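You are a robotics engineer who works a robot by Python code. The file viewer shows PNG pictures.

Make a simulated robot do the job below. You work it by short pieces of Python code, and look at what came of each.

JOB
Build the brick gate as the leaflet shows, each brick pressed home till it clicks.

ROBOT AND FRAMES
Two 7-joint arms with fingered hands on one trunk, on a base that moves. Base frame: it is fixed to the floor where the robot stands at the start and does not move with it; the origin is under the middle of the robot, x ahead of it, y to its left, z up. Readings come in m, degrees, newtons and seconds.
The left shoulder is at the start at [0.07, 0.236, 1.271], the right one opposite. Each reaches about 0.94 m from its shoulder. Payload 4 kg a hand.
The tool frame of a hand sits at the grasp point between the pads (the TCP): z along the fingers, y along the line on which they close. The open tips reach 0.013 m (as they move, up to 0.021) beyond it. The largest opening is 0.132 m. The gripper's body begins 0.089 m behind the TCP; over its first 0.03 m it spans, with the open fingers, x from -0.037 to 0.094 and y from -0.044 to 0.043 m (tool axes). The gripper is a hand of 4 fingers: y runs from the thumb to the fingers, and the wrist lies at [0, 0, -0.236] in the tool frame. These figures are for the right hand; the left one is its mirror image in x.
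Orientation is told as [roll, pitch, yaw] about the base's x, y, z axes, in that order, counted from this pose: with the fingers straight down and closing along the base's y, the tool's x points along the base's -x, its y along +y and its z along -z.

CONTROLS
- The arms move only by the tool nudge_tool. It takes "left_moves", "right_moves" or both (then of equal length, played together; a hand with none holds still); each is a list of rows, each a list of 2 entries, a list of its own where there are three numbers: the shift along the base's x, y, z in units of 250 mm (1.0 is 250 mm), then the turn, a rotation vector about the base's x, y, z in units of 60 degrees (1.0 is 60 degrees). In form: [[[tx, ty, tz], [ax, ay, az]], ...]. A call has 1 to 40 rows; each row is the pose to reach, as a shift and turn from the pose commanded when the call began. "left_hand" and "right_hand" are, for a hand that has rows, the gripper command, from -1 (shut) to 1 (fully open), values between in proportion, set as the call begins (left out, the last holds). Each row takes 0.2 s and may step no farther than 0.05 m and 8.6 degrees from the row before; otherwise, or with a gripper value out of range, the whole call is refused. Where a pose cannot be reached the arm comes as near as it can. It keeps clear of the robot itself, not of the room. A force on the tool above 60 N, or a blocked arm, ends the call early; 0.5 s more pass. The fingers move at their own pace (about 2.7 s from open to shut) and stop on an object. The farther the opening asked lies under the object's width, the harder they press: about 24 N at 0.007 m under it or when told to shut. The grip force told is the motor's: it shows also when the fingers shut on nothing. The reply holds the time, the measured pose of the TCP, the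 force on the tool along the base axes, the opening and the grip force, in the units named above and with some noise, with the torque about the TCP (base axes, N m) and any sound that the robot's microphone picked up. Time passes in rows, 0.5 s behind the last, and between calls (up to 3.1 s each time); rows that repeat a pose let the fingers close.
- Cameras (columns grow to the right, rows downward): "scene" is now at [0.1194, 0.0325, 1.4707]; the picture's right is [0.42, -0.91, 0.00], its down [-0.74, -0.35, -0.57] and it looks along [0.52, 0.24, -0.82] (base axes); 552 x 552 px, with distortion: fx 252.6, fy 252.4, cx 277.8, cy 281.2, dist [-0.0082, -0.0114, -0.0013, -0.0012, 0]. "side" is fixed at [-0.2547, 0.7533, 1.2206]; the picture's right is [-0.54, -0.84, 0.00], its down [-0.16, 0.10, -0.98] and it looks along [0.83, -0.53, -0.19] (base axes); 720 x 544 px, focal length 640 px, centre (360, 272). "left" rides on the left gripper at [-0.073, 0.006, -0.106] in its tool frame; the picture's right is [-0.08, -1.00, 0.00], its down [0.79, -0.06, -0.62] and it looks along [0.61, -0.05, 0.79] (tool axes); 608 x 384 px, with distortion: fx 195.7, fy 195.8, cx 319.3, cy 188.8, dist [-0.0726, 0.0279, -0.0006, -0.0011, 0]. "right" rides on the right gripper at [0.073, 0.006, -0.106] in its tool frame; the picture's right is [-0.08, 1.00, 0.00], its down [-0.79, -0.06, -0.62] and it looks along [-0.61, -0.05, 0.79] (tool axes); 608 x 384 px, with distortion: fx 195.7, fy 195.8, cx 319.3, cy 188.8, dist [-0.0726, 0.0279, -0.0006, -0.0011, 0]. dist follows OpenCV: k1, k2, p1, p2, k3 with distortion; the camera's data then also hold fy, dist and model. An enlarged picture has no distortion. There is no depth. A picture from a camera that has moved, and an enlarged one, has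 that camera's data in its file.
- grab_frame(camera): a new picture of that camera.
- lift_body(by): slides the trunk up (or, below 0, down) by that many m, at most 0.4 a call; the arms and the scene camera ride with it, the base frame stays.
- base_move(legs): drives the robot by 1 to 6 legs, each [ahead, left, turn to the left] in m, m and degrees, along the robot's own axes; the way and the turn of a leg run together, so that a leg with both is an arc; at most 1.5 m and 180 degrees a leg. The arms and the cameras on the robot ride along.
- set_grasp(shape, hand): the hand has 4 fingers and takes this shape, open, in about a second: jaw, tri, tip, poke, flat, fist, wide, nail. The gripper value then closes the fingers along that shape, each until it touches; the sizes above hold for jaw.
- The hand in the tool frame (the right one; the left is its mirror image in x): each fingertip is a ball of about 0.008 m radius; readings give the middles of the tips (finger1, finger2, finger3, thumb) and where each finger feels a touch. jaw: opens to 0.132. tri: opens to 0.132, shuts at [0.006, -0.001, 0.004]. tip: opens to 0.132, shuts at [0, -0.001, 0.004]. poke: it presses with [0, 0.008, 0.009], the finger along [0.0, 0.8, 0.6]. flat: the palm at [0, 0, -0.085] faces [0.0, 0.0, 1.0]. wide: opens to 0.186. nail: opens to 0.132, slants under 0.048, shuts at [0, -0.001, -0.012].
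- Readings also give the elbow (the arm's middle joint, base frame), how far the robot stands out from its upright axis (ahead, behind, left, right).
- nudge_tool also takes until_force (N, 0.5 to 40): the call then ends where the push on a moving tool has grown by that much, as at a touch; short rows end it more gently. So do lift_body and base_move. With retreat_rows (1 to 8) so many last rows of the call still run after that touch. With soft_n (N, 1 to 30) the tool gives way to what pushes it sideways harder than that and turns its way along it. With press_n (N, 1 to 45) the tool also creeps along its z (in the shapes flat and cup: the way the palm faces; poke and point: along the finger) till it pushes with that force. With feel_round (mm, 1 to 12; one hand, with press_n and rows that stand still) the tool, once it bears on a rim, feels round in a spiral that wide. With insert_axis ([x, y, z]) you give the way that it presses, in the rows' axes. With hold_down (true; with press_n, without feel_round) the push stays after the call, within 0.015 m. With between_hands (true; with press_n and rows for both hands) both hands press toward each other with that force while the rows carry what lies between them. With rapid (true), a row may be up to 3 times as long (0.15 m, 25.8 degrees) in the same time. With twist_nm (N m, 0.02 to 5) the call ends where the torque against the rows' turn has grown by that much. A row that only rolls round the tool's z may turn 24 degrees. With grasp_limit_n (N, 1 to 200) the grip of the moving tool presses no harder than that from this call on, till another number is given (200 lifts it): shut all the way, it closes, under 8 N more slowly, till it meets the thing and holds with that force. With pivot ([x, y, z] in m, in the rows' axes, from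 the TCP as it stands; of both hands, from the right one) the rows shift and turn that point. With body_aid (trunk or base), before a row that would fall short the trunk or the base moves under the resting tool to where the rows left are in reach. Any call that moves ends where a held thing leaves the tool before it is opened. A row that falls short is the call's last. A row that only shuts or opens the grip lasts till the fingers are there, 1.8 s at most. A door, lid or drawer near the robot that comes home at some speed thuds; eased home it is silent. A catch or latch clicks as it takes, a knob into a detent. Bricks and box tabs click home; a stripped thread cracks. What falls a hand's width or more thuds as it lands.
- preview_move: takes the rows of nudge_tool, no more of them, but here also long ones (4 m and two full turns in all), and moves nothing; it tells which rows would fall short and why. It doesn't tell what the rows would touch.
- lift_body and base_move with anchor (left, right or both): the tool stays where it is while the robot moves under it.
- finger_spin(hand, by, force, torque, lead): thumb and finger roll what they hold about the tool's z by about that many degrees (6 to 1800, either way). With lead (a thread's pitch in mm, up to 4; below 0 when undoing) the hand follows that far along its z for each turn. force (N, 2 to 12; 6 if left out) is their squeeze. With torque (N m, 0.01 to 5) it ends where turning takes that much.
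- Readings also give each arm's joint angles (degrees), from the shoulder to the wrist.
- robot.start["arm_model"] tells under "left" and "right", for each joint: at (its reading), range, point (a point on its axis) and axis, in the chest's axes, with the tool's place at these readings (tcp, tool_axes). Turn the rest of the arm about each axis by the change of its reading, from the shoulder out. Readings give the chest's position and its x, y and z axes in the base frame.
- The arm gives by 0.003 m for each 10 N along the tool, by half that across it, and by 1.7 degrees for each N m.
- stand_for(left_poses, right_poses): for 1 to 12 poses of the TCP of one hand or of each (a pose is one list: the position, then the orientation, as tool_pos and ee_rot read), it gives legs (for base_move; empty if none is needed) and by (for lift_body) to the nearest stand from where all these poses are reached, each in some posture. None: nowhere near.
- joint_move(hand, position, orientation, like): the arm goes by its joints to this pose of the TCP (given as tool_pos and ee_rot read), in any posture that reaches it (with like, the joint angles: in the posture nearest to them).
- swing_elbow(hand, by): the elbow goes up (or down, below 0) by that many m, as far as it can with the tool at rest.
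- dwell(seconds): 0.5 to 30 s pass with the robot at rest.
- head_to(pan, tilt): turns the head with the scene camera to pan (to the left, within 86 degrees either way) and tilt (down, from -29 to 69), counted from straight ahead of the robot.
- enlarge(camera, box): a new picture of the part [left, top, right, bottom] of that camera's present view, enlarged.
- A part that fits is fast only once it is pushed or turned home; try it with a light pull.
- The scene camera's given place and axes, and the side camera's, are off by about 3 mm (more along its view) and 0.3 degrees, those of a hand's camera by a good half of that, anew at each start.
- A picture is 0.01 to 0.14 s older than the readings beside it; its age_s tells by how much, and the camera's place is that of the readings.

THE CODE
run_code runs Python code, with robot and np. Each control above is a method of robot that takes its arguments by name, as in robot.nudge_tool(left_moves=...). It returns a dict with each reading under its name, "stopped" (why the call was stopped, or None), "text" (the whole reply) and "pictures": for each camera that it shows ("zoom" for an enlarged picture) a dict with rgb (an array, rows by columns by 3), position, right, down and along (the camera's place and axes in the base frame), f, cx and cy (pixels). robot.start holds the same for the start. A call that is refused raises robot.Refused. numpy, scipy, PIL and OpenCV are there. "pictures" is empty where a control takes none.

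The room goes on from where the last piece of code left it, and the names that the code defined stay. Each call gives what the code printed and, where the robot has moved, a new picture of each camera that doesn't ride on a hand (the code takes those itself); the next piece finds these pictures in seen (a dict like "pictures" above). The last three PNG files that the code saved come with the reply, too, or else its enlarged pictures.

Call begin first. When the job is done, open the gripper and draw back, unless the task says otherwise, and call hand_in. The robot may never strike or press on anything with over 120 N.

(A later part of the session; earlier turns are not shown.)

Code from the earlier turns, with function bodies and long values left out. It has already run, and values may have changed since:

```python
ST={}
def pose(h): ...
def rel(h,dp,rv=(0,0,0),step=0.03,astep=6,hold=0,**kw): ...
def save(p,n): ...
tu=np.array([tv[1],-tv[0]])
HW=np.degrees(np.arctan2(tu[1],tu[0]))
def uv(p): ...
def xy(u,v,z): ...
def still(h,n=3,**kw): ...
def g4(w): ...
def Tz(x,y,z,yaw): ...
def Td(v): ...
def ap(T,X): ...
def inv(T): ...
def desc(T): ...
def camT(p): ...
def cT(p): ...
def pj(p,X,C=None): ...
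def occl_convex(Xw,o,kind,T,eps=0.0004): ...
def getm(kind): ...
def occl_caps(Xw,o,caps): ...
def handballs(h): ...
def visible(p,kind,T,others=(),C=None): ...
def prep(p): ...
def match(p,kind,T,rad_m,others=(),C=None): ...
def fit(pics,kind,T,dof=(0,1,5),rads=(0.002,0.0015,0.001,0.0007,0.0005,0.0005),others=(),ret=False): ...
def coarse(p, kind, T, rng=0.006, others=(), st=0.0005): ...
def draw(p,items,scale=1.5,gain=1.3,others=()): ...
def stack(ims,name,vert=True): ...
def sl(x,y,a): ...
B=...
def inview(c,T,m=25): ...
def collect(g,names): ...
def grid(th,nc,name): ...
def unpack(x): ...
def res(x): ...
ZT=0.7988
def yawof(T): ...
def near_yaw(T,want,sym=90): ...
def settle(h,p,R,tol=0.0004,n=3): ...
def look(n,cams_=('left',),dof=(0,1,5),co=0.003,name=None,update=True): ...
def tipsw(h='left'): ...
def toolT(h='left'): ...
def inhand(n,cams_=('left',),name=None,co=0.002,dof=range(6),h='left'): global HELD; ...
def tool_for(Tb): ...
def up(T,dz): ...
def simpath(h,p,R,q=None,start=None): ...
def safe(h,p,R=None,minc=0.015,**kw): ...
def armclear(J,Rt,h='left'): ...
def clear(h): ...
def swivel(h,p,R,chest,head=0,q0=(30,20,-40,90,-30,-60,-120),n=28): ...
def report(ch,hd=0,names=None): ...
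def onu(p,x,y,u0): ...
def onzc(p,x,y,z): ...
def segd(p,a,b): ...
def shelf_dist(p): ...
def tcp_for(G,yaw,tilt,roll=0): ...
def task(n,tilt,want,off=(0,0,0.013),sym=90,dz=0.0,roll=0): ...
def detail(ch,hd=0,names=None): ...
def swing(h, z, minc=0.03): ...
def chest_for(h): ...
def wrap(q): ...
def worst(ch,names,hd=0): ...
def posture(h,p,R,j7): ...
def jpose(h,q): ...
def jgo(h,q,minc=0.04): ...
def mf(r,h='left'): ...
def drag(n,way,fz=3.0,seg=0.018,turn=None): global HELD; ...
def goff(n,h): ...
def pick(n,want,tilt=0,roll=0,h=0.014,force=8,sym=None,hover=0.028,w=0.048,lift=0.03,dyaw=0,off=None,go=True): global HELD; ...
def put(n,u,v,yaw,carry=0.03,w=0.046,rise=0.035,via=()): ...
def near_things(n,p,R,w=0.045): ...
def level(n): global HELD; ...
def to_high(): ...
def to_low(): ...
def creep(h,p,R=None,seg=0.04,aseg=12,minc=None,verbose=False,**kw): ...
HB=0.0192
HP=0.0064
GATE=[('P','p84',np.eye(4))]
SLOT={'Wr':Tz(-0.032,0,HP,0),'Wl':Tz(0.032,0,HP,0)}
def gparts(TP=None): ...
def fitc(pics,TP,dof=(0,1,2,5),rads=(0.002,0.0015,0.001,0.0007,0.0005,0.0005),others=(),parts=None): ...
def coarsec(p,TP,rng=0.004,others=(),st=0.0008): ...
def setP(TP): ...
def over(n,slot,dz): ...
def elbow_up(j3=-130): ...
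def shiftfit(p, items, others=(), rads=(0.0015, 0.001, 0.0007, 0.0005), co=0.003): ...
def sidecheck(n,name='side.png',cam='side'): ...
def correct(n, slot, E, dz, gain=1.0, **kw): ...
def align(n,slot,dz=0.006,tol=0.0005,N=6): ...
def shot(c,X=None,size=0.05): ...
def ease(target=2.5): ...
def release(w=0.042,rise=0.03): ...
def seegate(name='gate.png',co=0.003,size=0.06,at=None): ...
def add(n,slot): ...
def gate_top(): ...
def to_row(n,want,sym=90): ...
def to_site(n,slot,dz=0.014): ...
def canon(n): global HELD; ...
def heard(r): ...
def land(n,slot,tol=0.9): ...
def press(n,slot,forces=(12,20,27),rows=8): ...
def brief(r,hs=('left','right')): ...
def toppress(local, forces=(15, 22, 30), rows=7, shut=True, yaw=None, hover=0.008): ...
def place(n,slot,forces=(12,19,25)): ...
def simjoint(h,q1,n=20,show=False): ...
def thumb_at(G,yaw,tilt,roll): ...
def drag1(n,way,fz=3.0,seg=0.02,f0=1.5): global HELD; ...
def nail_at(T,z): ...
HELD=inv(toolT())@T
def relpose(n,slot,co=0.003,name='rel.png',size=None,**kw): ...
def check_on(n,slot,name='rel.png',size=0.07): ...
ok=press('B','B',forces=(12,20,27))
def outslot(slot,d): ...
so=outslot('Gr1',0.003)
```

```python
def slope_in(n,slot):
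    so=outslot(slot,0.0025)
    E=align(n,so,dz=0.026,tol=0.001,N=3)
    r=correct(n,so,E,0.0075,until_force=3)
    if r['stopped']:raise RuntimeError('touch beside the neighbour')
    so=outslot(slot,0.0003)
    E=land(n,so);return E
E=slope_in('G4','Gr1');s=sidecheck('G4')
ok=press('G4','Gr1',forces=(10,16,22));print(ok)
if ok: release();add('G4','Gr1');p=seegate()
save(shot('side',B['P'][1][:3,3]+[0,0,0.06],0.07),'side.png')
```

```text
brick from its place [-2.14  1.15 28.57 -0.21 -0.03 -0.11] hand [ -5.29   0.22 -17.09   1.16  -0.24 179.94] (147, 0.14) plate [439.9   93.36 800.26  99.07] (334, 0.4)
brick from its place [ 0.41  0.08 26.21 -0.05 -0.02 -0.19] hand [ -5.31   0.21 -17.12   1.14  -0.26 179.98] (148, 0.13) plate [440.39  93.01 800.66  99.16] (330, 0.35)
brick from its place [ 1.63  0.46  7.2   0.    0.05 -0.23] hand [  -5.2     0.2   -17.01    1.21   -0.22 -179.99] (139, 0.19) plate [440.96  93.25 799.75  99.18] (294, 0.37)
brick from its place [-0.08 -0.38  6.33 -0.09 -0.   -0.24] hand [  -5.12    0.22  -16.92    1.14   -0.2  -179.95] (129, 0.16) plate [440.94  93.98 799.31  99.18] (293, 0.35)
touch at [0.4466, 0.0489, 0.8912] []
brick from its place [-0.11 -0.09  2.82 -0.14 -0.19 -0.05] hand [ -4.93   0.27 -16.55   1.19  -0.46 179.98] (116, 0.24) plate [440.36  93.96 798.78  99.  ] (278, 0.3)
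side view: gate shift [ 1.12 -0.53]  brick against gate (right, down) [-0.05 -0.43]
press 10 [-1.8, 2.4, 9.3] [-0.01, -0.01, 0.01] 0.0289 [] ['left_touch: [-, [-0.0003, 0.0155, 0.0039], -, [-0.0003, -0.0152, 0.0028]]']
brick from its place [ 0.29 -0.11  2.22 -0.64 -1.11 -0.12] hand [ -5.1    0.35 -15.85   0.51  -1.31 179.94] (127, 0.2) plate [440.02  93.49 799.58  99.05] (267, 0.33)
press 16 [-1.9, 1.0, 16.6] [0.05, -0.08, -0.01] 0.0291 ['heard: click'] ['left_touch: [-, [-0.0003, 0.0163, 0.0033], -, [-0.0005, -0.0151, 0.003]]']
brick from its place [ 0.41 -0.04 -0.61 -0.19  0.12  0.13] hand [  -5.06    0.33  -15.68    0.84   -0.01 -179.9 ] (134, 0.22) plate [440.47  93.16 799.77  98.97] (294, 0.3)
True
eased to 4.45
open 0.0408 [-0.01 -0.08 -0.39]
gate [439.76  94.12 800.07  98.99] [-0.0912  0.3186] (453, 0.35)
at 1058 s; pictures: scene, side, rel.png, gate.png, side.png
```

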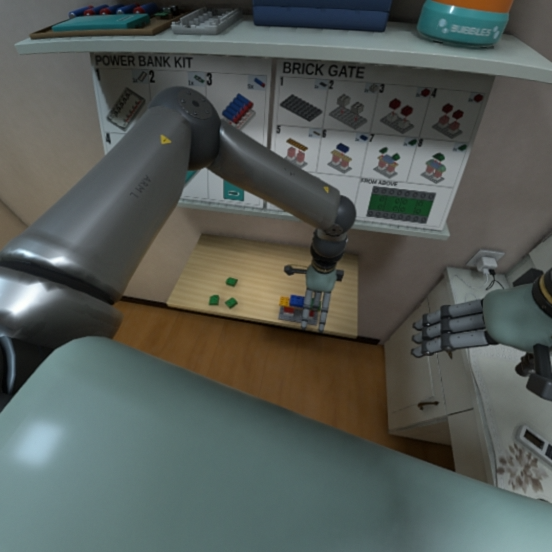

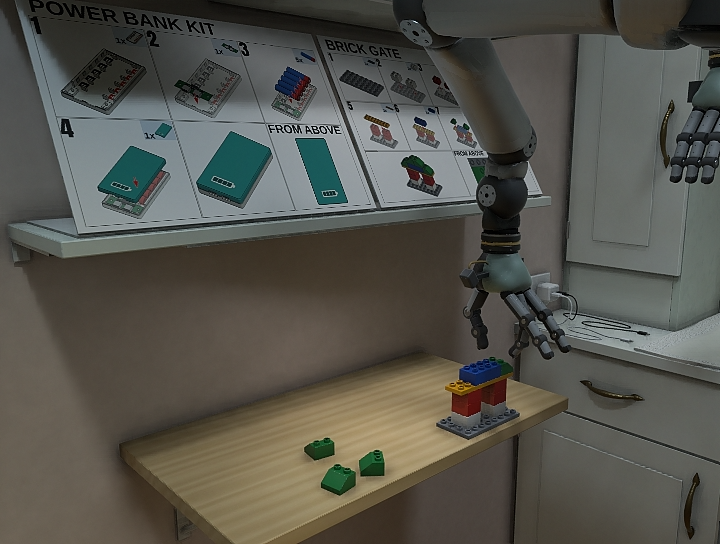

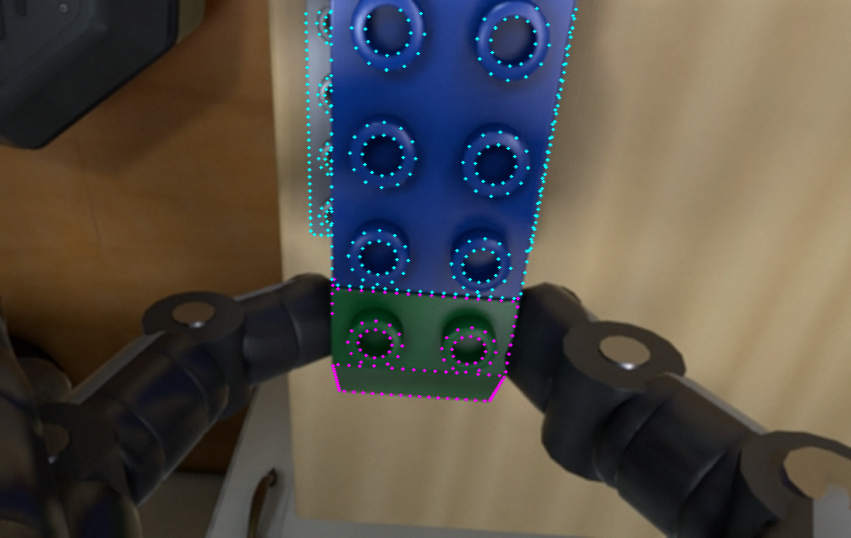

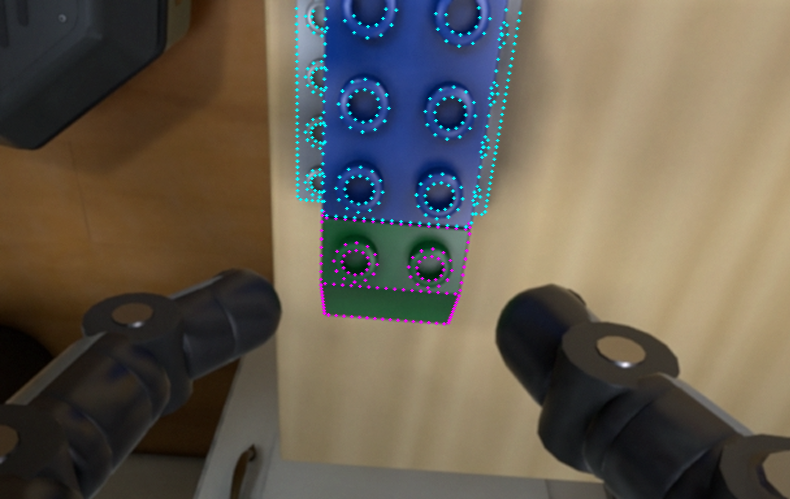

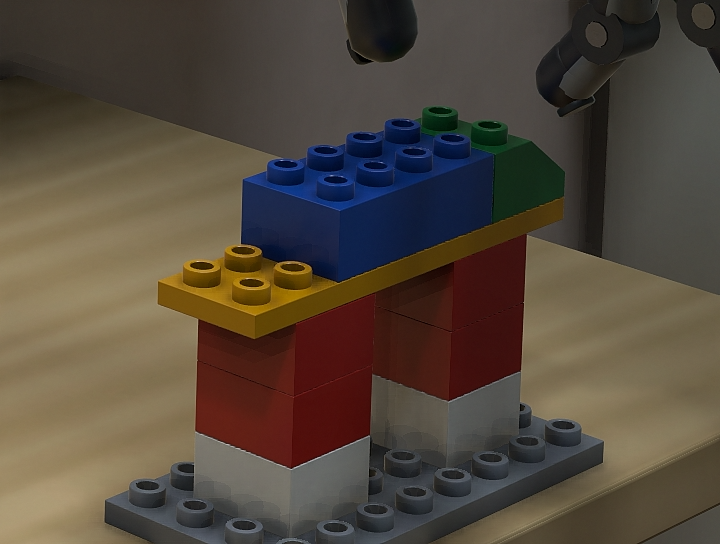

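```python
def to_row2(n,y):
    z=gate_top()+0.028;u,v=uv(pose('left')[0]);u2,v2=uv(B[n][1][:3,3])
    creep('left',*tcp_for(xy(-0.098,v,max(z,pose('left')[0][2]-0.004)),HW+90,0),grip=g4(0.046))
    creep('left',*tcp_for(xy(-0.10,0.47,z),HW+90,0),seg=0.06)
    creep('left',*tcp_for(xy(u2-0.005,v2,0.865),y,0),seg=0.06)
def slope_to_site(n,slot):
    T=toolT()@HELD;u,v=uv(T[:3,3]);S_=B['P'][1]@SLOT[slot]
    creep('left',*tool_for(Tz(*xy(u-0.005,v,ZT+0.045),yawof(T))))
    z=gate_top()+0.012
    creep('left',*tool_for(Tz(*xy(-0.10,0.47,z),yawof(S_))),seg=0.06)
    so=outslot(slot,0.003);creep('left',*over(n,so,max(0.03,z-S_[2,3])),seg=0.05);elbow_up();still('left',1,quiet=True)
    E,p=relpose(n,so,co=0.005);s=sidecheck(n);return E
to_row2('G2',109)
T,ps=pick('G2',109,tilt=0,roll=0,off=[-0.004,0,0.0145],w=0.046,force=24)
E=slope_to_site('G2','Gl1')
```

```text
at [0.4391, 0.0485, 0.9267] [0.0, 0.3, 98.6] q [101.2, 10.2, -126.0, 94.6, -55.0, 8.2, 2.2] least clearance 0.05
at [0.4074, 0.2441, 0.9251] [-0.2, -0.4, 98.6] q [100.1, 43.0, -123.8, 109.6, -62.5, -2.3, -17.5] least clearance 0.049
at [0.382, 0.3772, 0.8698] [0.1, 0.0, 108.6] q [93.9, 61.2, -124.8, 104.4, -58.9, -5.7, -30.4] least clearance 0.05
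room at the grasp (np.float64(0.0319), 'G1', 7)
at [0.3899, 0.375, 0.8454] [0.1, 0.0, 109.1] q [90.3, 58.6, -124.7, 100.6, -55.9, -5.9, -30.7] least clearance 0.036
G2 seen [388.73 379.08 800.83   0.     0.   108.84] moved [-0.1 -0.1  2. ] (151, 0.31)
G2 seen [388.46 379.56 798.98   0.     0.   108.91] moved [-0.3  0.5 -1.8] (143, 0.27)
G2 seen [388.92 379.9  799.64   0.     0.   109.  ] moved [0.5 0.3 0.7] (145, 0.26)
G2 seen [388.99 379.35 798.83   0.     0.   108.9 ] moved [ 0.1 -0.5 -0.8] (143, 0.27)
tips [[19.8, 102.1, 30.7], [-3.1, 31.4, 13.5], [-25.9, 102.1, 29.5], [-3.5, -31.0, 14.4]]
left pos [0.3895, 0.376, 0.8172] rot [-0.2, 0.0, 108.8] F [-0.7, 0.1, -1.0] T [-0.01, 0.01, 0.02] w 0.0275 gf 23.6 elbow [0.2129, 0.5133, 1.3055]
t 1074.6 stopped None ['left_mean force: [-0.29, -0.01, 0.03]', 'left_touch: [-, [-0.0001, 0.0155, 0.0051], -, [0.0001, -0.0155, 0.0035]]', 'right_mean force: [0.27, -0.18, -0.1]', "left joints allow a turn about the tool's z of: [140.0, -210.0]"]
G2 world [388.05 381.18 829.7   -1.29   0.33 108.86] in hand [  3.71   0.63 -15.57  -1.05   0.3    0.05] (131, 0.37)
at [0.3849, 0.3762, 0.8615] [0.9, -0.3, 108.8] q [91.4, 59.7, -123.1, 102.2, -59.2, -5.3, -30.5] least clearance 0.041
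at [0.4103, 0.2387, 0.9196] [0.7, 0.0, 98.8] q [94.4, 44.2, -116.2, 107.3, -67.2, -3.2, -19.5] least clearance 0.045
at [0.4348, 0.141, 0.9202] [0.8, 0.0, 98.9] q [93.0, 28.3, -114.1, 99.4, -67.3, -0.4, -10.8] least clearance 0.037
elbow up: clearance 0.037 -> 0.037 least 0.037
  q [102.1, 23.0, -128.9, 100.7, -54.8, 5.8, -5.7] {'arm': np.float64(0.036)} None False
brick from its place [ 0.71 -1.94 33.63  0.36 -0.01  0.18] hand [  3.49   0.39 -15.99  -0.64   0.19   0.22] (137, 0.28) plate [439.33  92.49 800.88  98.96] (534, 0.24)
side view: gate shift [-0.78  1.52]  brick against gate (right, down) [-0.13 -0.08]
at 1084 s; pictures: scene, side, hand.png, rel.png, side.png
```

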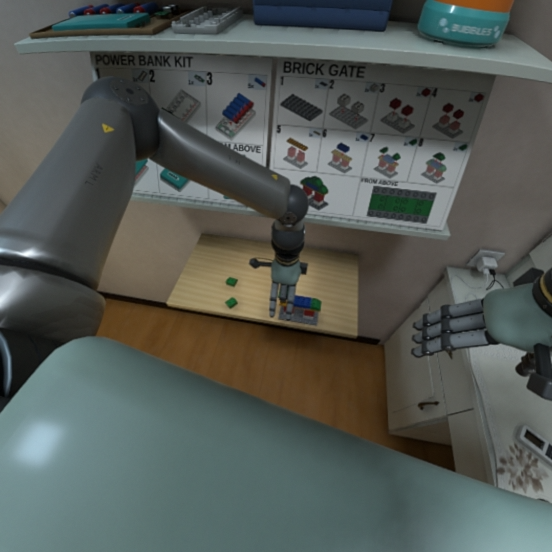

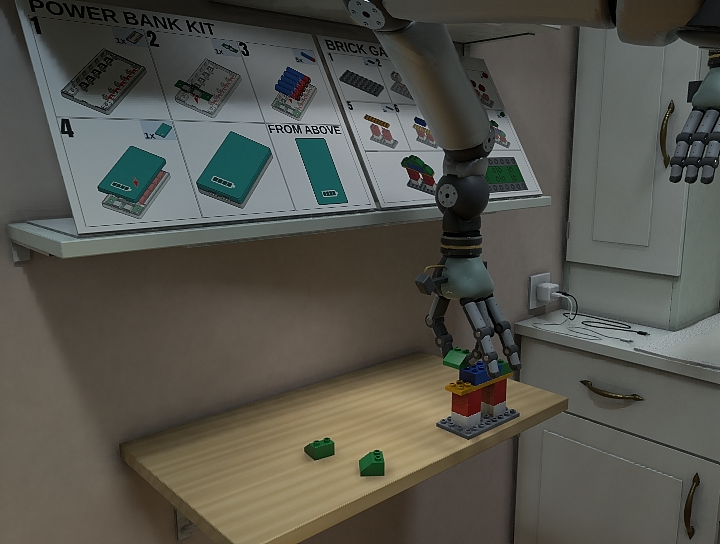

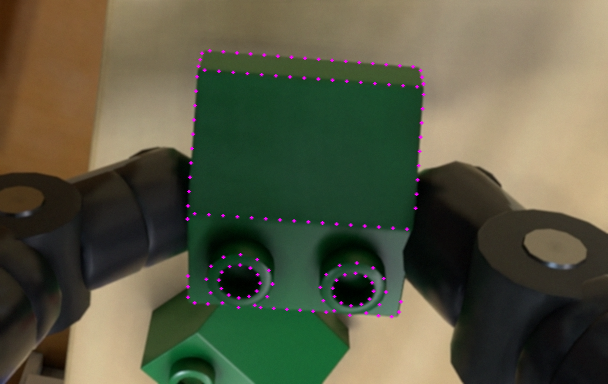

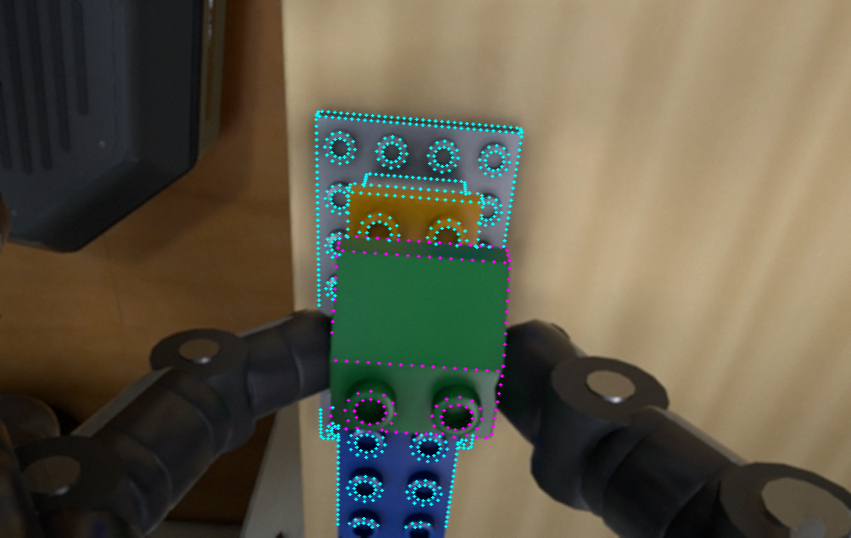

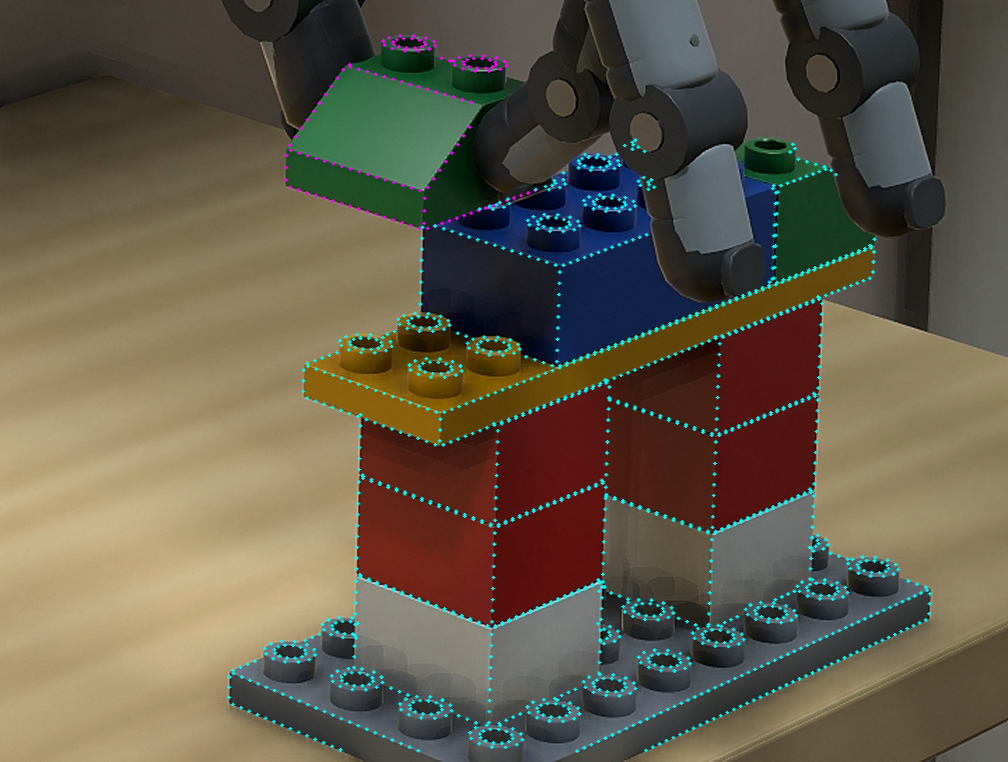

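```python
def slope_in(n,slot,bias=0.0003):
    so=outslot(slot,0.0025)
    E=align(n,so,dz=0.026,tol=0.001,N=3)
    r=correct(n,so,E,0.0075,until_force=3)
    if r['stopped']:raise RuntimeError('touch beside the neighbour')
    so=outslot(slot,bias)
    E=land(n,so);return E
E=slope_in('G2','Gl1',0.0001);s=sidecheck('G2')
ok=press('G2','Gl1',forces=(10,16,22));print(ok)
if ok: release();add('G2','Gl1');p=seegate()
save(shot('side',B['P'][1][:3,3]+[0,0,0.06],0.07),'side.png')
```

```text
brick from its place [ 1.23 -1.86 33.63  0.61 -0.05 -0.01] hand [  3.51   0.46 -15.99  -0.39   0.15   0.03] (138, 0.27) plate [439.33  92.49 800.88  98.95] (530, 0.25)
brick from its place [ 0.25  1.26 25.15  0.1  -0.38 -0.06] hand [  3.54   0.46 -16.02  -0.31  -0.04  -0.03] (139, 0.23) plate [441.11  93.46 799.9   98.93] (506, 0.24)
brick from its place [ 0.64  0.22 25.27 -0.19 -0.43  0.14] hand [  3.52   0.34 -16.11  -0.69  -0.13   0.2 ] (135, 0.24) plate [439.84  92.87 799.63  98.88] (502, 0.24)
brick from its place [ 2.54  0.12  7.88  0.64  0.02 -0.46] hand [  3.53   0.65 -16.03   0.28  -0.09  -0.45] (144, 0.22) plate [439.69  93.32 800.79  98.84] (499, 0.25)
brick from its place [-0.12 -0.02  6.17  0.35  0.09 -0.06] hand [  3.63   0.69 -15.97   0.46  -0.31  -0.55] (141, 0.26) plate [440.96  93.44 800.17  99.  ] (499, 0.26)
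touch at [0.4334, 0.1358, 0.8901] []
brick from its place [-0.3   0.41  3.12  0.42 -0.69 -0.3 ] hand [  3.77   0.54 -15.91   0.54  -1.05  -0.42] (137, 0.21) plate [441.42  93.77 799.83  99.32] (508, 0.28)
side view: gate shift [1.2  0.74]  brick against gate (right, down) [-0.29 -0.21]
press 10 [-0.3, 0.5, 8.2] [0.0, 0.01, 0.01] 0.0275 [] ['left_touch: [-, [-0.0004, 0.0157, 0.0034], -, [0.0004, -0.0162, 0.0031]]']
brick from its place [-0.13  0.19  1.49  0.25 -1.58 -0.04] hand [  4.     0.49 -15.21   0.45  -2.02  -0.1 ] (145, 0.19) plate [441.7   92.85 801.05  99.3 ] (476, 0.2)
press 16 [-2.3, 1.4, 16.2] [0.02, -0.01, -0.01] 0.0276 ['heard: click'] ['left_touch: [-, [0.0002, 0.016, 0.0036], -, [0.0003, -0.0162, 0.0031]]']
brick from its place [-0.13  0.12 -0.2   0.07  0.3   0.09] hand [  3.63   0.55 -14.85   0.42  -0.32   0.01] (141, 0.22) plate [441.1   92.93 799.75  99.28] (516, 0.3)
True
eased to 3.64
open 0.0419 [ 0.18 -0.09  0.26]
gate [439.91  91.83 800.68  99.27] [-0.0915  0.3163] (817, 0.26)
at 1103 s; pictures: scene, side, rel.png, gate.png, side.png
```

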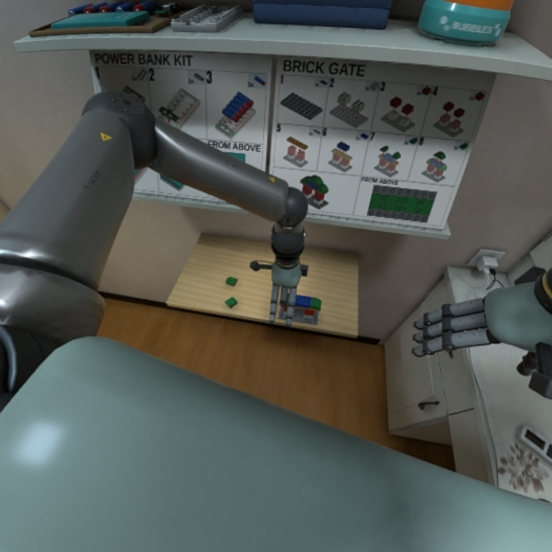

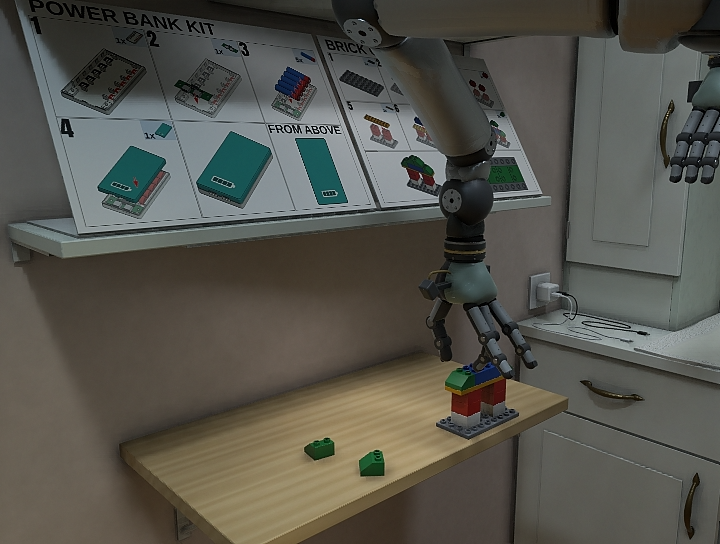

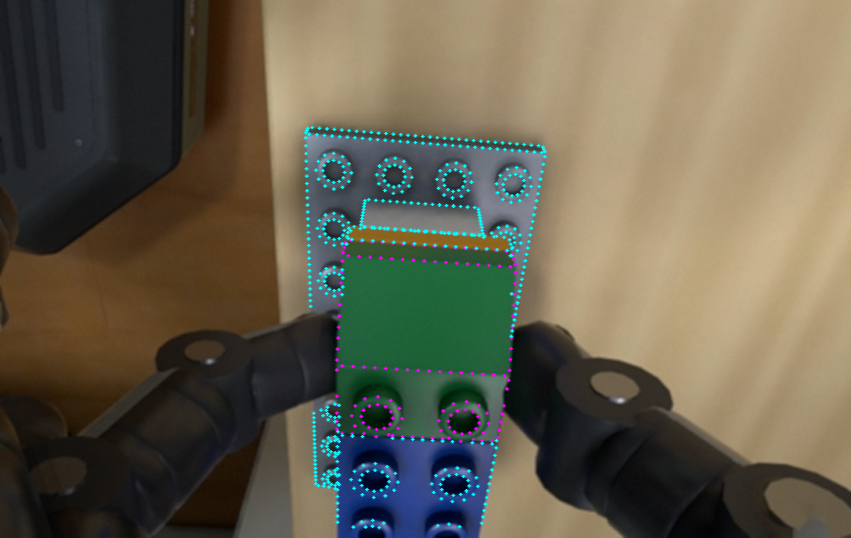

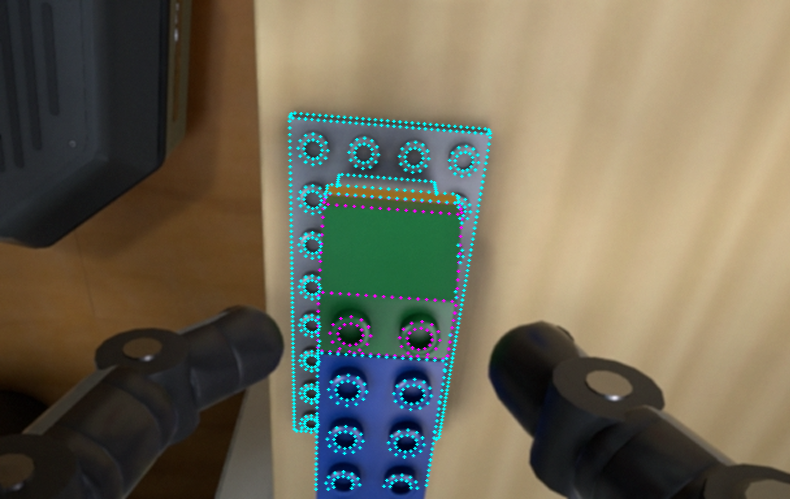

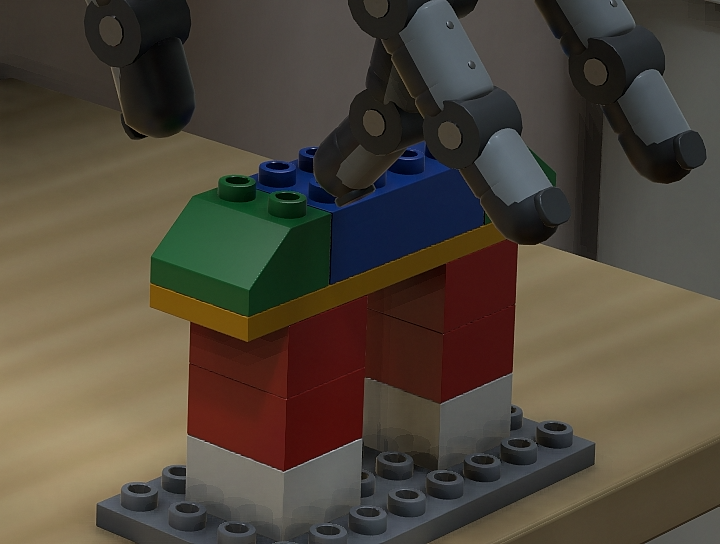

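```python
to_row2('G3',61)
T,ps=pick('G3',61,tilt=0,roll=0,off=[-0.004,0,0.0145],w=0.046,force=24)
E=slope_to_site('G3','Gl2')
r=correct('G3','Gl2',relpose('G3','Gl2')[0],0.012,until_force=3)
E=land('G3','Gl2');s=sidecheck('G3')
ok=press('G3','Gl2',forces=(10,16,22));print(ok)
if ok: release();add('G3','Gl2');p=seegate()
save(shot('side',B['P'][1][:3,3]+[0,0,0.065],0.075),'side.png')
```

```text
at [0.426, 0.1363, 0.9264] [0.0, 0.0, 98.9] q [100.5, 25.2, -124.3, 103.5, -58.9, 2.4, -5.0] least clearance 0.049
at [0.4058, 0.2429, 0.9275] [0.0, 0.1, 98.9] q [99.4, 43.8, -122.4, 109.7, -63.2, -2.2, -17.6] least clearance 0.049
at [0.3949, 0.3231, 0.8677] [0.0, 0.1, 61.4] q [92.8, 53.5, -124.1, 104.8, -58.5, -6.2, -69.6] least clearance 0.045
room at the grasp (np.float64(0.0414), 'G1', 7)
at [0.3999, 0.3185, 0.8449] [0.1, 0.1, 60.9] q [89.7, 51.2, -124.2, 101.5, -56.0, -6.7, -70.8] least clearance 0.033
G3 seen [401.79 321.33 799.42   0.     0.    61.21] moved [ 0.1 -0.5  0.7] (152, 0.3)
G3 seen [399.82 320.91 799.18   0.     0.    61.38] moved [-2.  -0.4 -0.2] (147, 0.26)
G3 seen [401.43 320.85 799.88   0.     0.    61.25] moved [ 1.6 -0.1  0.7] (145, 0.26)
G3 seen [399.39 320.71 799.37   0.     0.    61.2 ] moved [-2.  -0.1 -0.5] (146, 0.25)
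tips [[19.7, 101.5, 31.5], [-3.6, 30.9, 13.5], [-27.3, 101.9, 31.6], [-3.6, -31.6, 16.4]]
left pos [0.3979, 0.3176, 0.8185] rot [0.0, -0.1, 61.3] F [0.2, 0.6, 0.4] T [0.02, -0.01, 0.01] w 0.0293 gf 24.4 elbow [0.244, 0.4857, 1.3052]
t 1118.6 stopped None ['left_mean force: [0.11, 0.17, 0.15]', 'left_touch: [-, [0.0, 0.0146, 0.0035], -, [0.0, -0.0175, 0.0015]]', 'right_mean force: [-0.3, 0.02, -0.03]', "left joints allow a turn about the tool's z of: [100.0, -250.0]"]
G3 world [398.33 322.13 831.17  -0.18   0.54  61.21] in hand [  3.68  -0.61 -16.64  -0.05   0.64  -0.11] (131, 0.43)
at [0.3918, 0.3178, 0.8613] [0.2, -0.4, 61.2] q [90.9, 52.7, -122.8, 104.9, -58.9, -7.8, -68.7] least clearance 0.045
at [0.4065, 0.2382, 0.922] [0.0, -0.9, 99.5] q [91.4, 44.6, -112.6, 107.8, -69.8, -5.9, -18.4] least clearance 0.049
at [0.4361, 0.1077, 0.9361] [0.1, -0.4, 99.4] q [91.7, 24.6, -109.0, 98.1, -72.0, -1.1, -7.4] least clearance 0.043
elbow up: clearance 0.043 -> 0.042 least 0.042
  q [105.8, 17.0, -130.9, 100.9, -52.4, 8.5, 0.7] {'arm': np.float64(0.043)} None False
brick from its place [ 0.33  0.48 29.65 -0.55 -0.05  0.4 ] hand [  3.44  -0.76 -16.79  -0.66   0.41   0.28] (130, 0.24) plate [440.9   93.82 798.5   99.29] (586, 0.26)
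side view: gate shift [ 0.82 -0.81]  brick against gate (right, down) [-0.15 -0.01]
brick from its place [ 3.33  0.49 29.71 -0.48  0.12  0.35] hand [  3.43  -0.72 -16.74  -0.58   0.58   0.22] (129, 0.23) plate [440.86  93.81 798.5   99.28] (568, 0.26)
brick from its place [-1.59 -0.79 11.63  0.04 -0.41 -0.12] hand [  3.41  -0.77 -16.81  -0.79   0.46   0.29] (126, 0.2) plate [441.13  92.91 800.26  99.34] (595, 0.32)
brick from its place [ 0.97  0.32  6.32  0.25  0.16 -0.34] hand [  3.41  -0.68 -16.76  -0.45   0.59   0.09] (131, 0.19) plate [441.23  93.61 799.74  99.46] (607, 0.3)
brick from its place [-0.18  0.6   5.89 -0.42 -0.19  0.31] hand [  3.48  -0.76 -16.75  -0.66   0.35   0.24] (131, 0.22) plate [440.6   93.78 799.89  99.4 ] (587, 0.31)
brick from its place [-0.03 -0.26  5.99 -0.43 -0.09  0.37] hand [  3.47  -0.77 -16.74  -0.72   0.4    0.33] (134, 0.2) plate [442.17  92.97 800.46  99.46] (593, 0.31)
touch at [0.4392, 0.105, 0.9088] []
brick from its place [-0.12 -0.04  3.21 -1.   -0.48  0.25] hand [  3.52  -0.37 -16.97  -1.31   0.01   0.13] (129, 0.21) plate [440.05  94.61 799.42  99.2 ] (572, 0.33)
side view: gate shift [ 0.52 -0.28]  brick against gate (right, down) [ 0.03 -0.16]
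press 10 [0.7, 0.7, 8.0] [0.02, 0.05, -0.02] 0.029 [] ['left_touch: [-, [0.0001, 0.0155, 0.0047], -, [0.0007, -0.0164, 0.0021]]']
brick from its place [-0.11 -0.13  0.89 -0.92 -3.23  0.36] hand [  4.08  -0.23 -16.31  -1.66  -2.73   0.29] (136, 0.21) plate [440.46  94.33 799.25  99.37] (554, 0.34)
press 16 [0.0, 2.6, 15.9] [-0.01, 0.07, 0.01] 0.0292 ['heard: click'] ['left_touch: [-, [0.0001, 0.0162, 0.0046], -, [0.001, -0.016, 0.0017]]']
brick from its place [-0.32 -0.1  -0.07 -0.35  0.76  0.27] hand [  3.35   0.01 -15.83  -1.01   1.13   0.1 ] (133, 0.3) plate [440.84  93.55 799.65  99.39] (560, 0.31)
True
eased to 4.32
open 0.0431 [0.14 0.05 0.02]
gate [439.16  93.26 799.76  99.51] [-0.092   0.3178] (875, 0.28)
at 1150 s; pictures: scene, side, rel.png, gate.png, side.png
```

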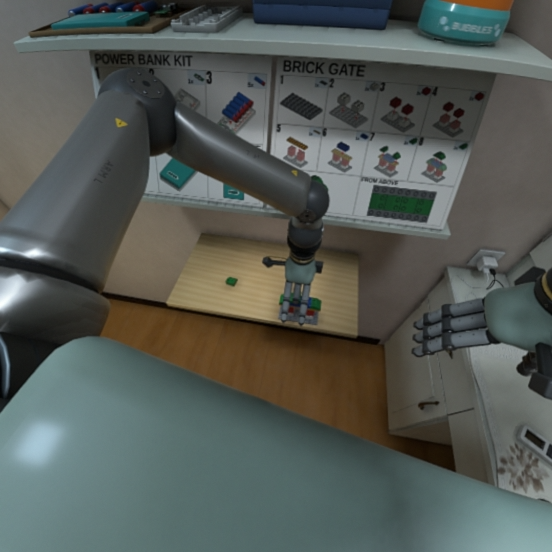

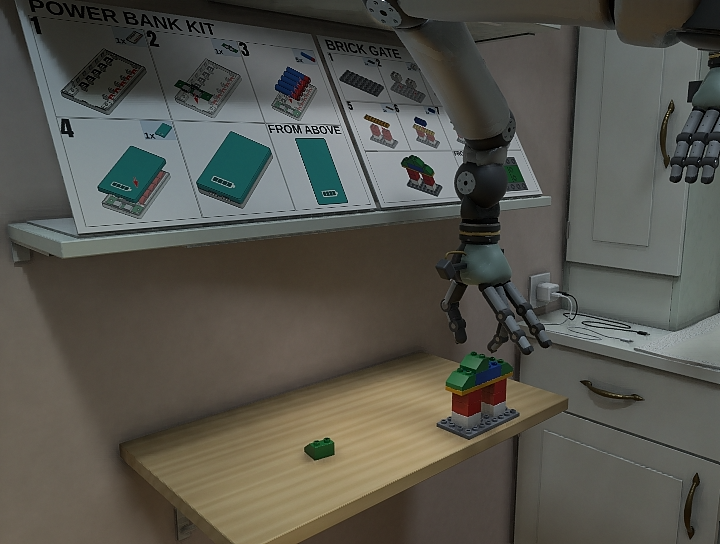

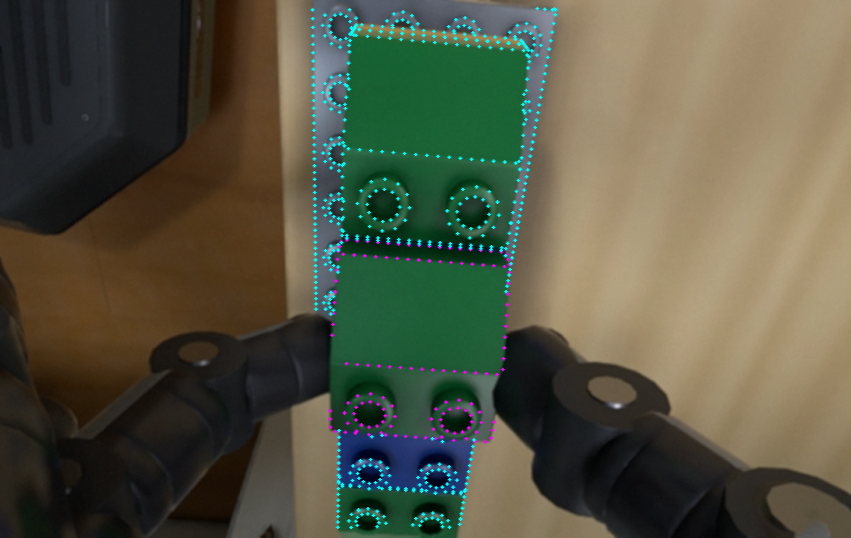

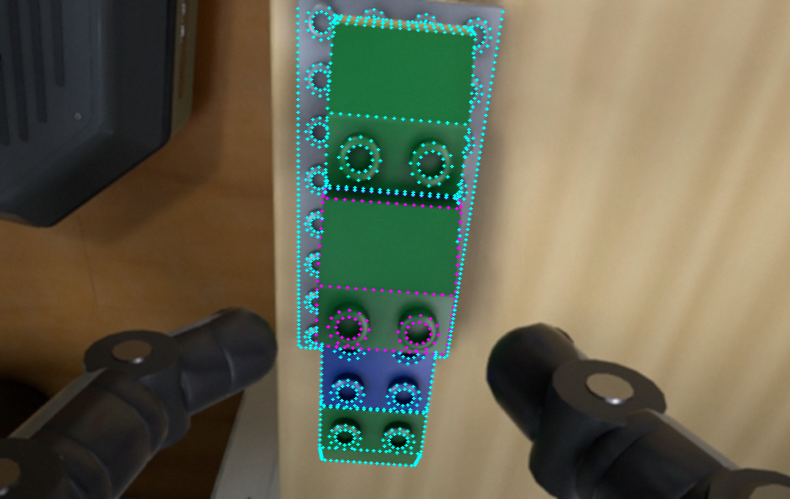

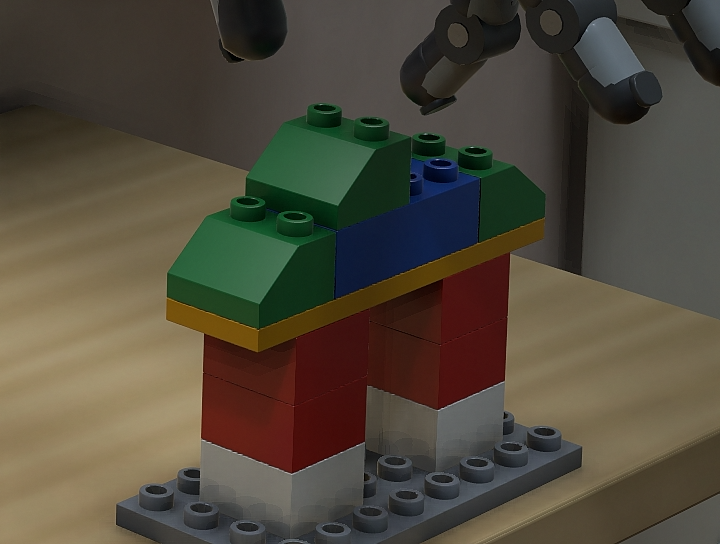

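```python
print(B['G1'], gate_top())
```

```text
('sl', array([[ 1.    ,  0.0037,  0.    ,  0.4818],
       [-0.0037,  1.    ,  0.    ,  0.3567],
       [ 0.    ,  0.    ,  1.    ,  0.7984],
       [ 0.    ,  0.    ,  0.    ,  1.    ]])) 0.9117899999999999
at 1150 s; pictures: none, as the robot has not moved
```

```python
print(pose('left'), uv(pose('left')[0]), ST['left_joint angles'], clear('left'))
print([(n,k) for n,k,L in GATE]); print(SLOT['Gr2'])
for n,(k,T) in B.items(): print(n,k,np.round(uv(T[:3,3]),3),round(T[2,3],4),round(yawof(T),1))
```

```text
(array([0.4382, 0.1039, 0.9352]), array([[ 0.1633, -0.9865, -0.0149],
       [-0.9865, -0.1634,  0.0046],
       [-0.007 ,  0.014 , -0.9999]])) [-0.0913  0.3285] [103.1, 18.4, -126.4, 99.4, -56.8, 7.9, -1.5] {'arm': np.float64(0.039)}
[('P', 'p84'), ('W1', 'b22'), ('W2', 'b22'), ('R2', 'b22'), ('R3', 'b22'), ('R4', 'b22'), ('R1', 'b22'), ('Y', 'p82'), ('B', 'b42'), ('G4', 'sl'), ('G2', 'sl'), ('G3', 'sl')]
[[-1.     -0.      0.     -0.016 ]
 [ 0.     -1.      0.      0.    ]
 [ 0.      0.      1.      0.0896]
 [ 0.      0.      0.      1.    ]]
R1 b22 [-0.092  0.35 ] 0.8446 99.5
W1 b22 [-0.092  0.286] 0.8062 99.5
W2 b22 [-0.092  0.35 ] 0.8062 99.5
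R2 b22 [-0.092  0.286] 0.8254 99.5
R3 b22 [-0.092  0.35 ] 0.8254 99.5
R4 b22 [-0.092  0.286] 0.8446 99.5
G1 sl [-0.009  0.572] 0.7984 -0.2
G2 sl [-0.093  0.366] 0.8702 99.5
G3 sl [-0.092  0.334] 0.8894 99.5
G4 sl [-0.091  0.27 ] 0.8702 -80.5
B b42 [-0.092  0.318] 0.8702 99.5
Y p82 [-0.092  0.318] 0.8638 99.5
P p84 [-0.092  0.318] 0.7998 99.5
at 1150 s; pictures: none, as the robot has not moved
```

```python
z=gate_top()+0.028
u,v=uv(pose('left')[0])
creep('left',*tcp_for(xy(-0.098,v,z),HW+90,0),grip=g4(0.046))
creep('left',*tcp_for(xy(-0.10,0.47,z),HW+90,0),seg=0.06)
print(ST['left_joint angles'],clear('left'))
creep('left',*tcp_for(xy(-0.10,0.57,0.87),30,0),seg=0.06)
print(ST['left_joint angles'],clear('left'))
creep('left',*tcp_for(xy(-0.05,0.575,0.86),0,26,4),seg=0.05)
print(ST['left_joint angles'],clear('left'))
T,ps=look('G1',dof=(0,1,2,5),co=0.005,name='look.png')
```

```text
at [0.4293, 0.1044, 0.9449] [-0.1, 0.1, 98.5] q [104.3, 19.5, -125.8, 102.7, -56.9, 6.4, -0.6] least clearance 0.051
at [0.4072, 0.2424, 0.9435] [-0.1, 0.0, 98.5] q [104.1, 42.5, -126.2, 111.1, -61.5, 0.3, -16.0] least clearance 0.05
[104.1, 42.5, -126.2, 111.1, -61.5, 0.3, -16.0] {'arm': np.float64(0.051)}
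at [0.3905, 0.3425, 0.873] [0.0, 0.1, 29.7] q [93.7, 56.5, -124.4, 105.1, -59.0, -5.8, -104.0] least clearance 0.048
[93.7, 56.5, -124.4, 105.1, -59.0, -5.8, -104.0] {'arm': np.float64(0.049)}
at [0.4401, 0.353, 0.864] [4.5, -26.1, -2.1] q [85.1, 64.5, -124.2, 112.3, -34.2, -35.4, -146.5] least clearance 0.061
[85.1, 64.5, -124.2, 112.3, -34.2, -35.4, -146.5] {'arm': np.float64(0.077)}
G1 seen [481.2  355.55 799.83   0.     0.     0.1 ] moved [-0.6 -1.1  1.4] (132, 0.39)
at 1165 s; pictures: scene, side, look.png
```

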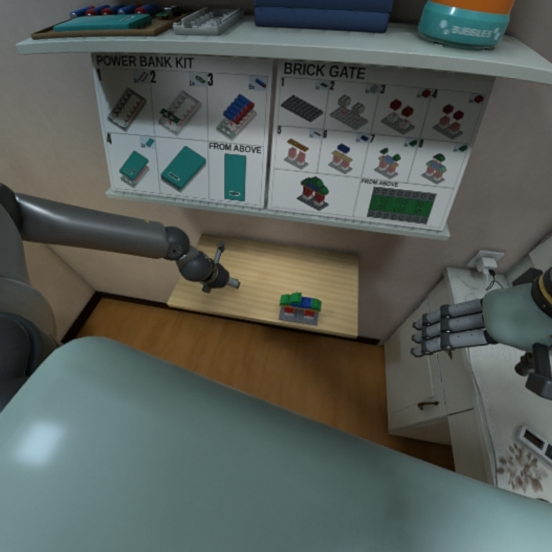

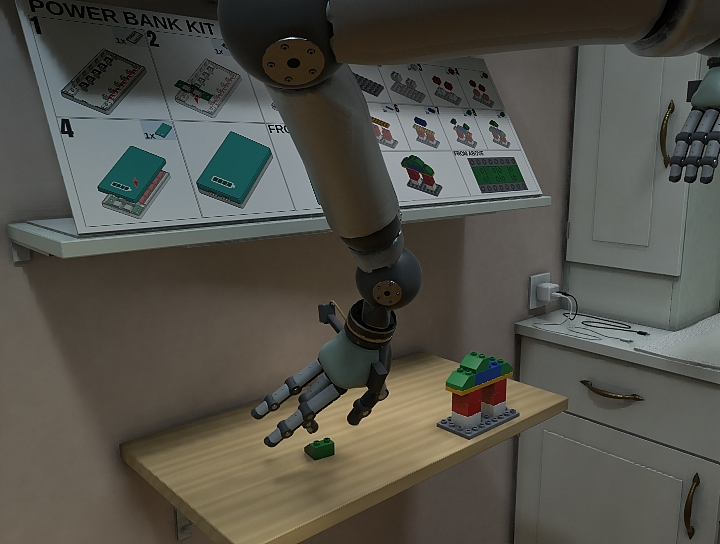

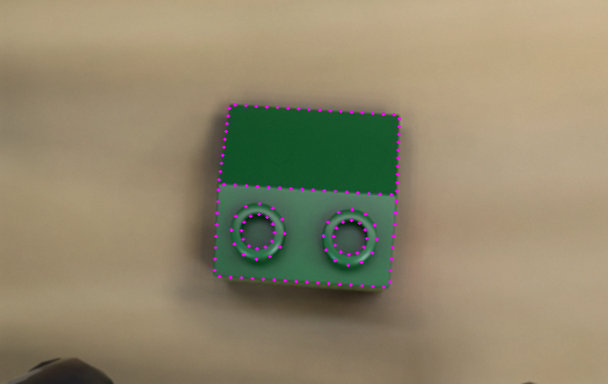

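```python
pick('G1',0,tilt=26,roll=4,off=[-0.005,0,0.0152],w=0.046); level('G1')
print(desc(toolT()@HELD), ST['left_joint angles'],clear('left'))
```

```text
room at the grasp (np.float64(0.1237), 'Y', 8)
at [0.4761, 0.357, 0.8457] [4.4, -25.9, -2.0] q [83.0, 59.6, -123.1, 104.0, -32.5, -31.3, -147.3] least clearance 0.067
G1 seen [482.06 356.25 799.04   0.     0.    -0.18] moved [ 0.9  0.7 -0.8] (132, 0.28)
G1 seen [481.06 355.22 800.66   0.     0.    -0.09] moved [-1.  -1.   1.6] (132, 0.31)
G1 seen [480.74 355.21 799.61   0.     0.    -0.2 ] moved [-0.3 -0.  -1. ] (132, 0.21)
G1 seen [481.36 355.25 799.82   0.     0.    -0.09] moved [0.6 0.  0.2] (132, 0.27)
tips [[8.6, 103.0, 46.4], [-4.3, 32.1, 15.7], [-32.7, 103.7, 27.1], [-5.5, -30.5, 13.9]]
left pos [0.4749, 0.3568, 0.8191] rot [4.4, -25.9, -2.0] F [0.6, 0.5, -0.3] T [0.0, 0.0, 0.0] w 0.0289 gf 7.9 elbow [0.2044, 0.515, 1.2908]
t 1173.9 stopped None ['left_mean force: [0.28, 0.11, 0.0]', 'left_touch: [-, [0.0, 0.0154, 0.0041], -, [0.0003, -0.0165, 0.0035]]', 'right_mean force: [-0.24, 0.13, 0.1]', "left joints allow a turn about the tool's z of: [30.0, -360.0]"]
G1 world [481.85 355.65 830.21   0.8    0.12  -0.33] in hand [ -3.11  -1.26 -19.93  -3.19  26.1   -0.33] (118, 0.22)
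[481.48 355.66 829.78   0.     0.    -0.4 ] [82.8, 59.9, -122.2, 104.4, -33.3, -31.5, -147.2] {'arm': np.float64(0.068)}
at 1176 s; pictures: scene, side, hand.png
```

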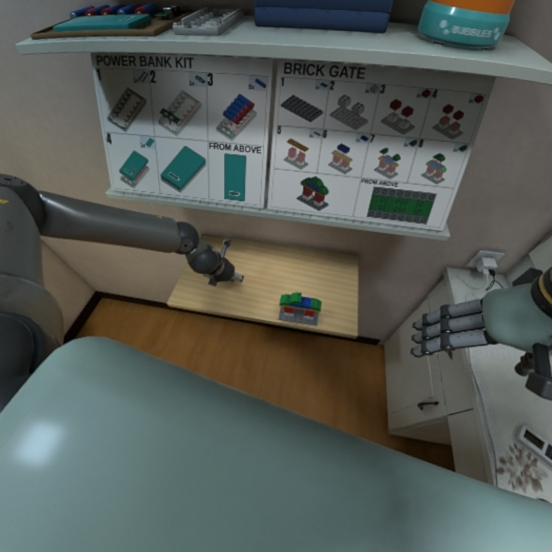

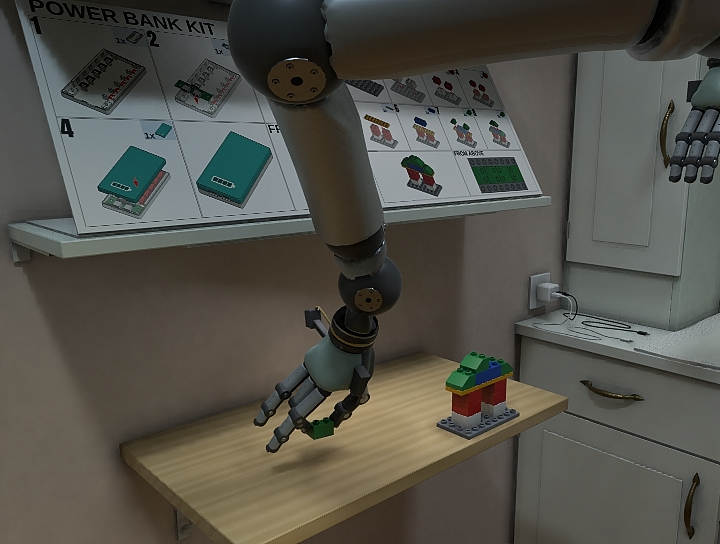

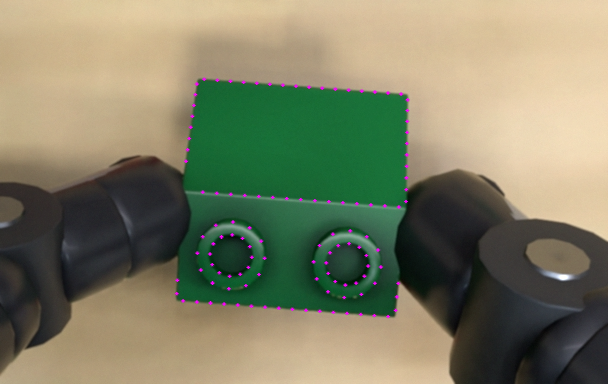

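```python
put('G1',-0.095,0.60,0)
print(ST['left_joint angles'],clear('left'))
```

```text
room at the put (np.float64(0.1505), 'Y', 8)
at [0.3859, 0.3724, 0.8496] [4.3, -25.9, -1.5] q [83.6, 71.9, -128.2, 118.0, -27.3, -38.9, -152.9] least clearance 0.089
touch at [0.385, 0.3711, 0.8196] []
down at [390.94 370.91 800.27   0.     0.1    0.1 ]
G1 seen [392.02 371.89 798.17   0.     0.    -0.11] moved [ 1.1  1.  -2.1] (131, 0.28)
uv [-0.0957  0.6004]
[80.6, 72.8, -123.9, 118.4, -29.0, -39.2, -153.3] {'arm': np.float64(0.112)}
at 1186 s; pictures: scene, side, put.png
```

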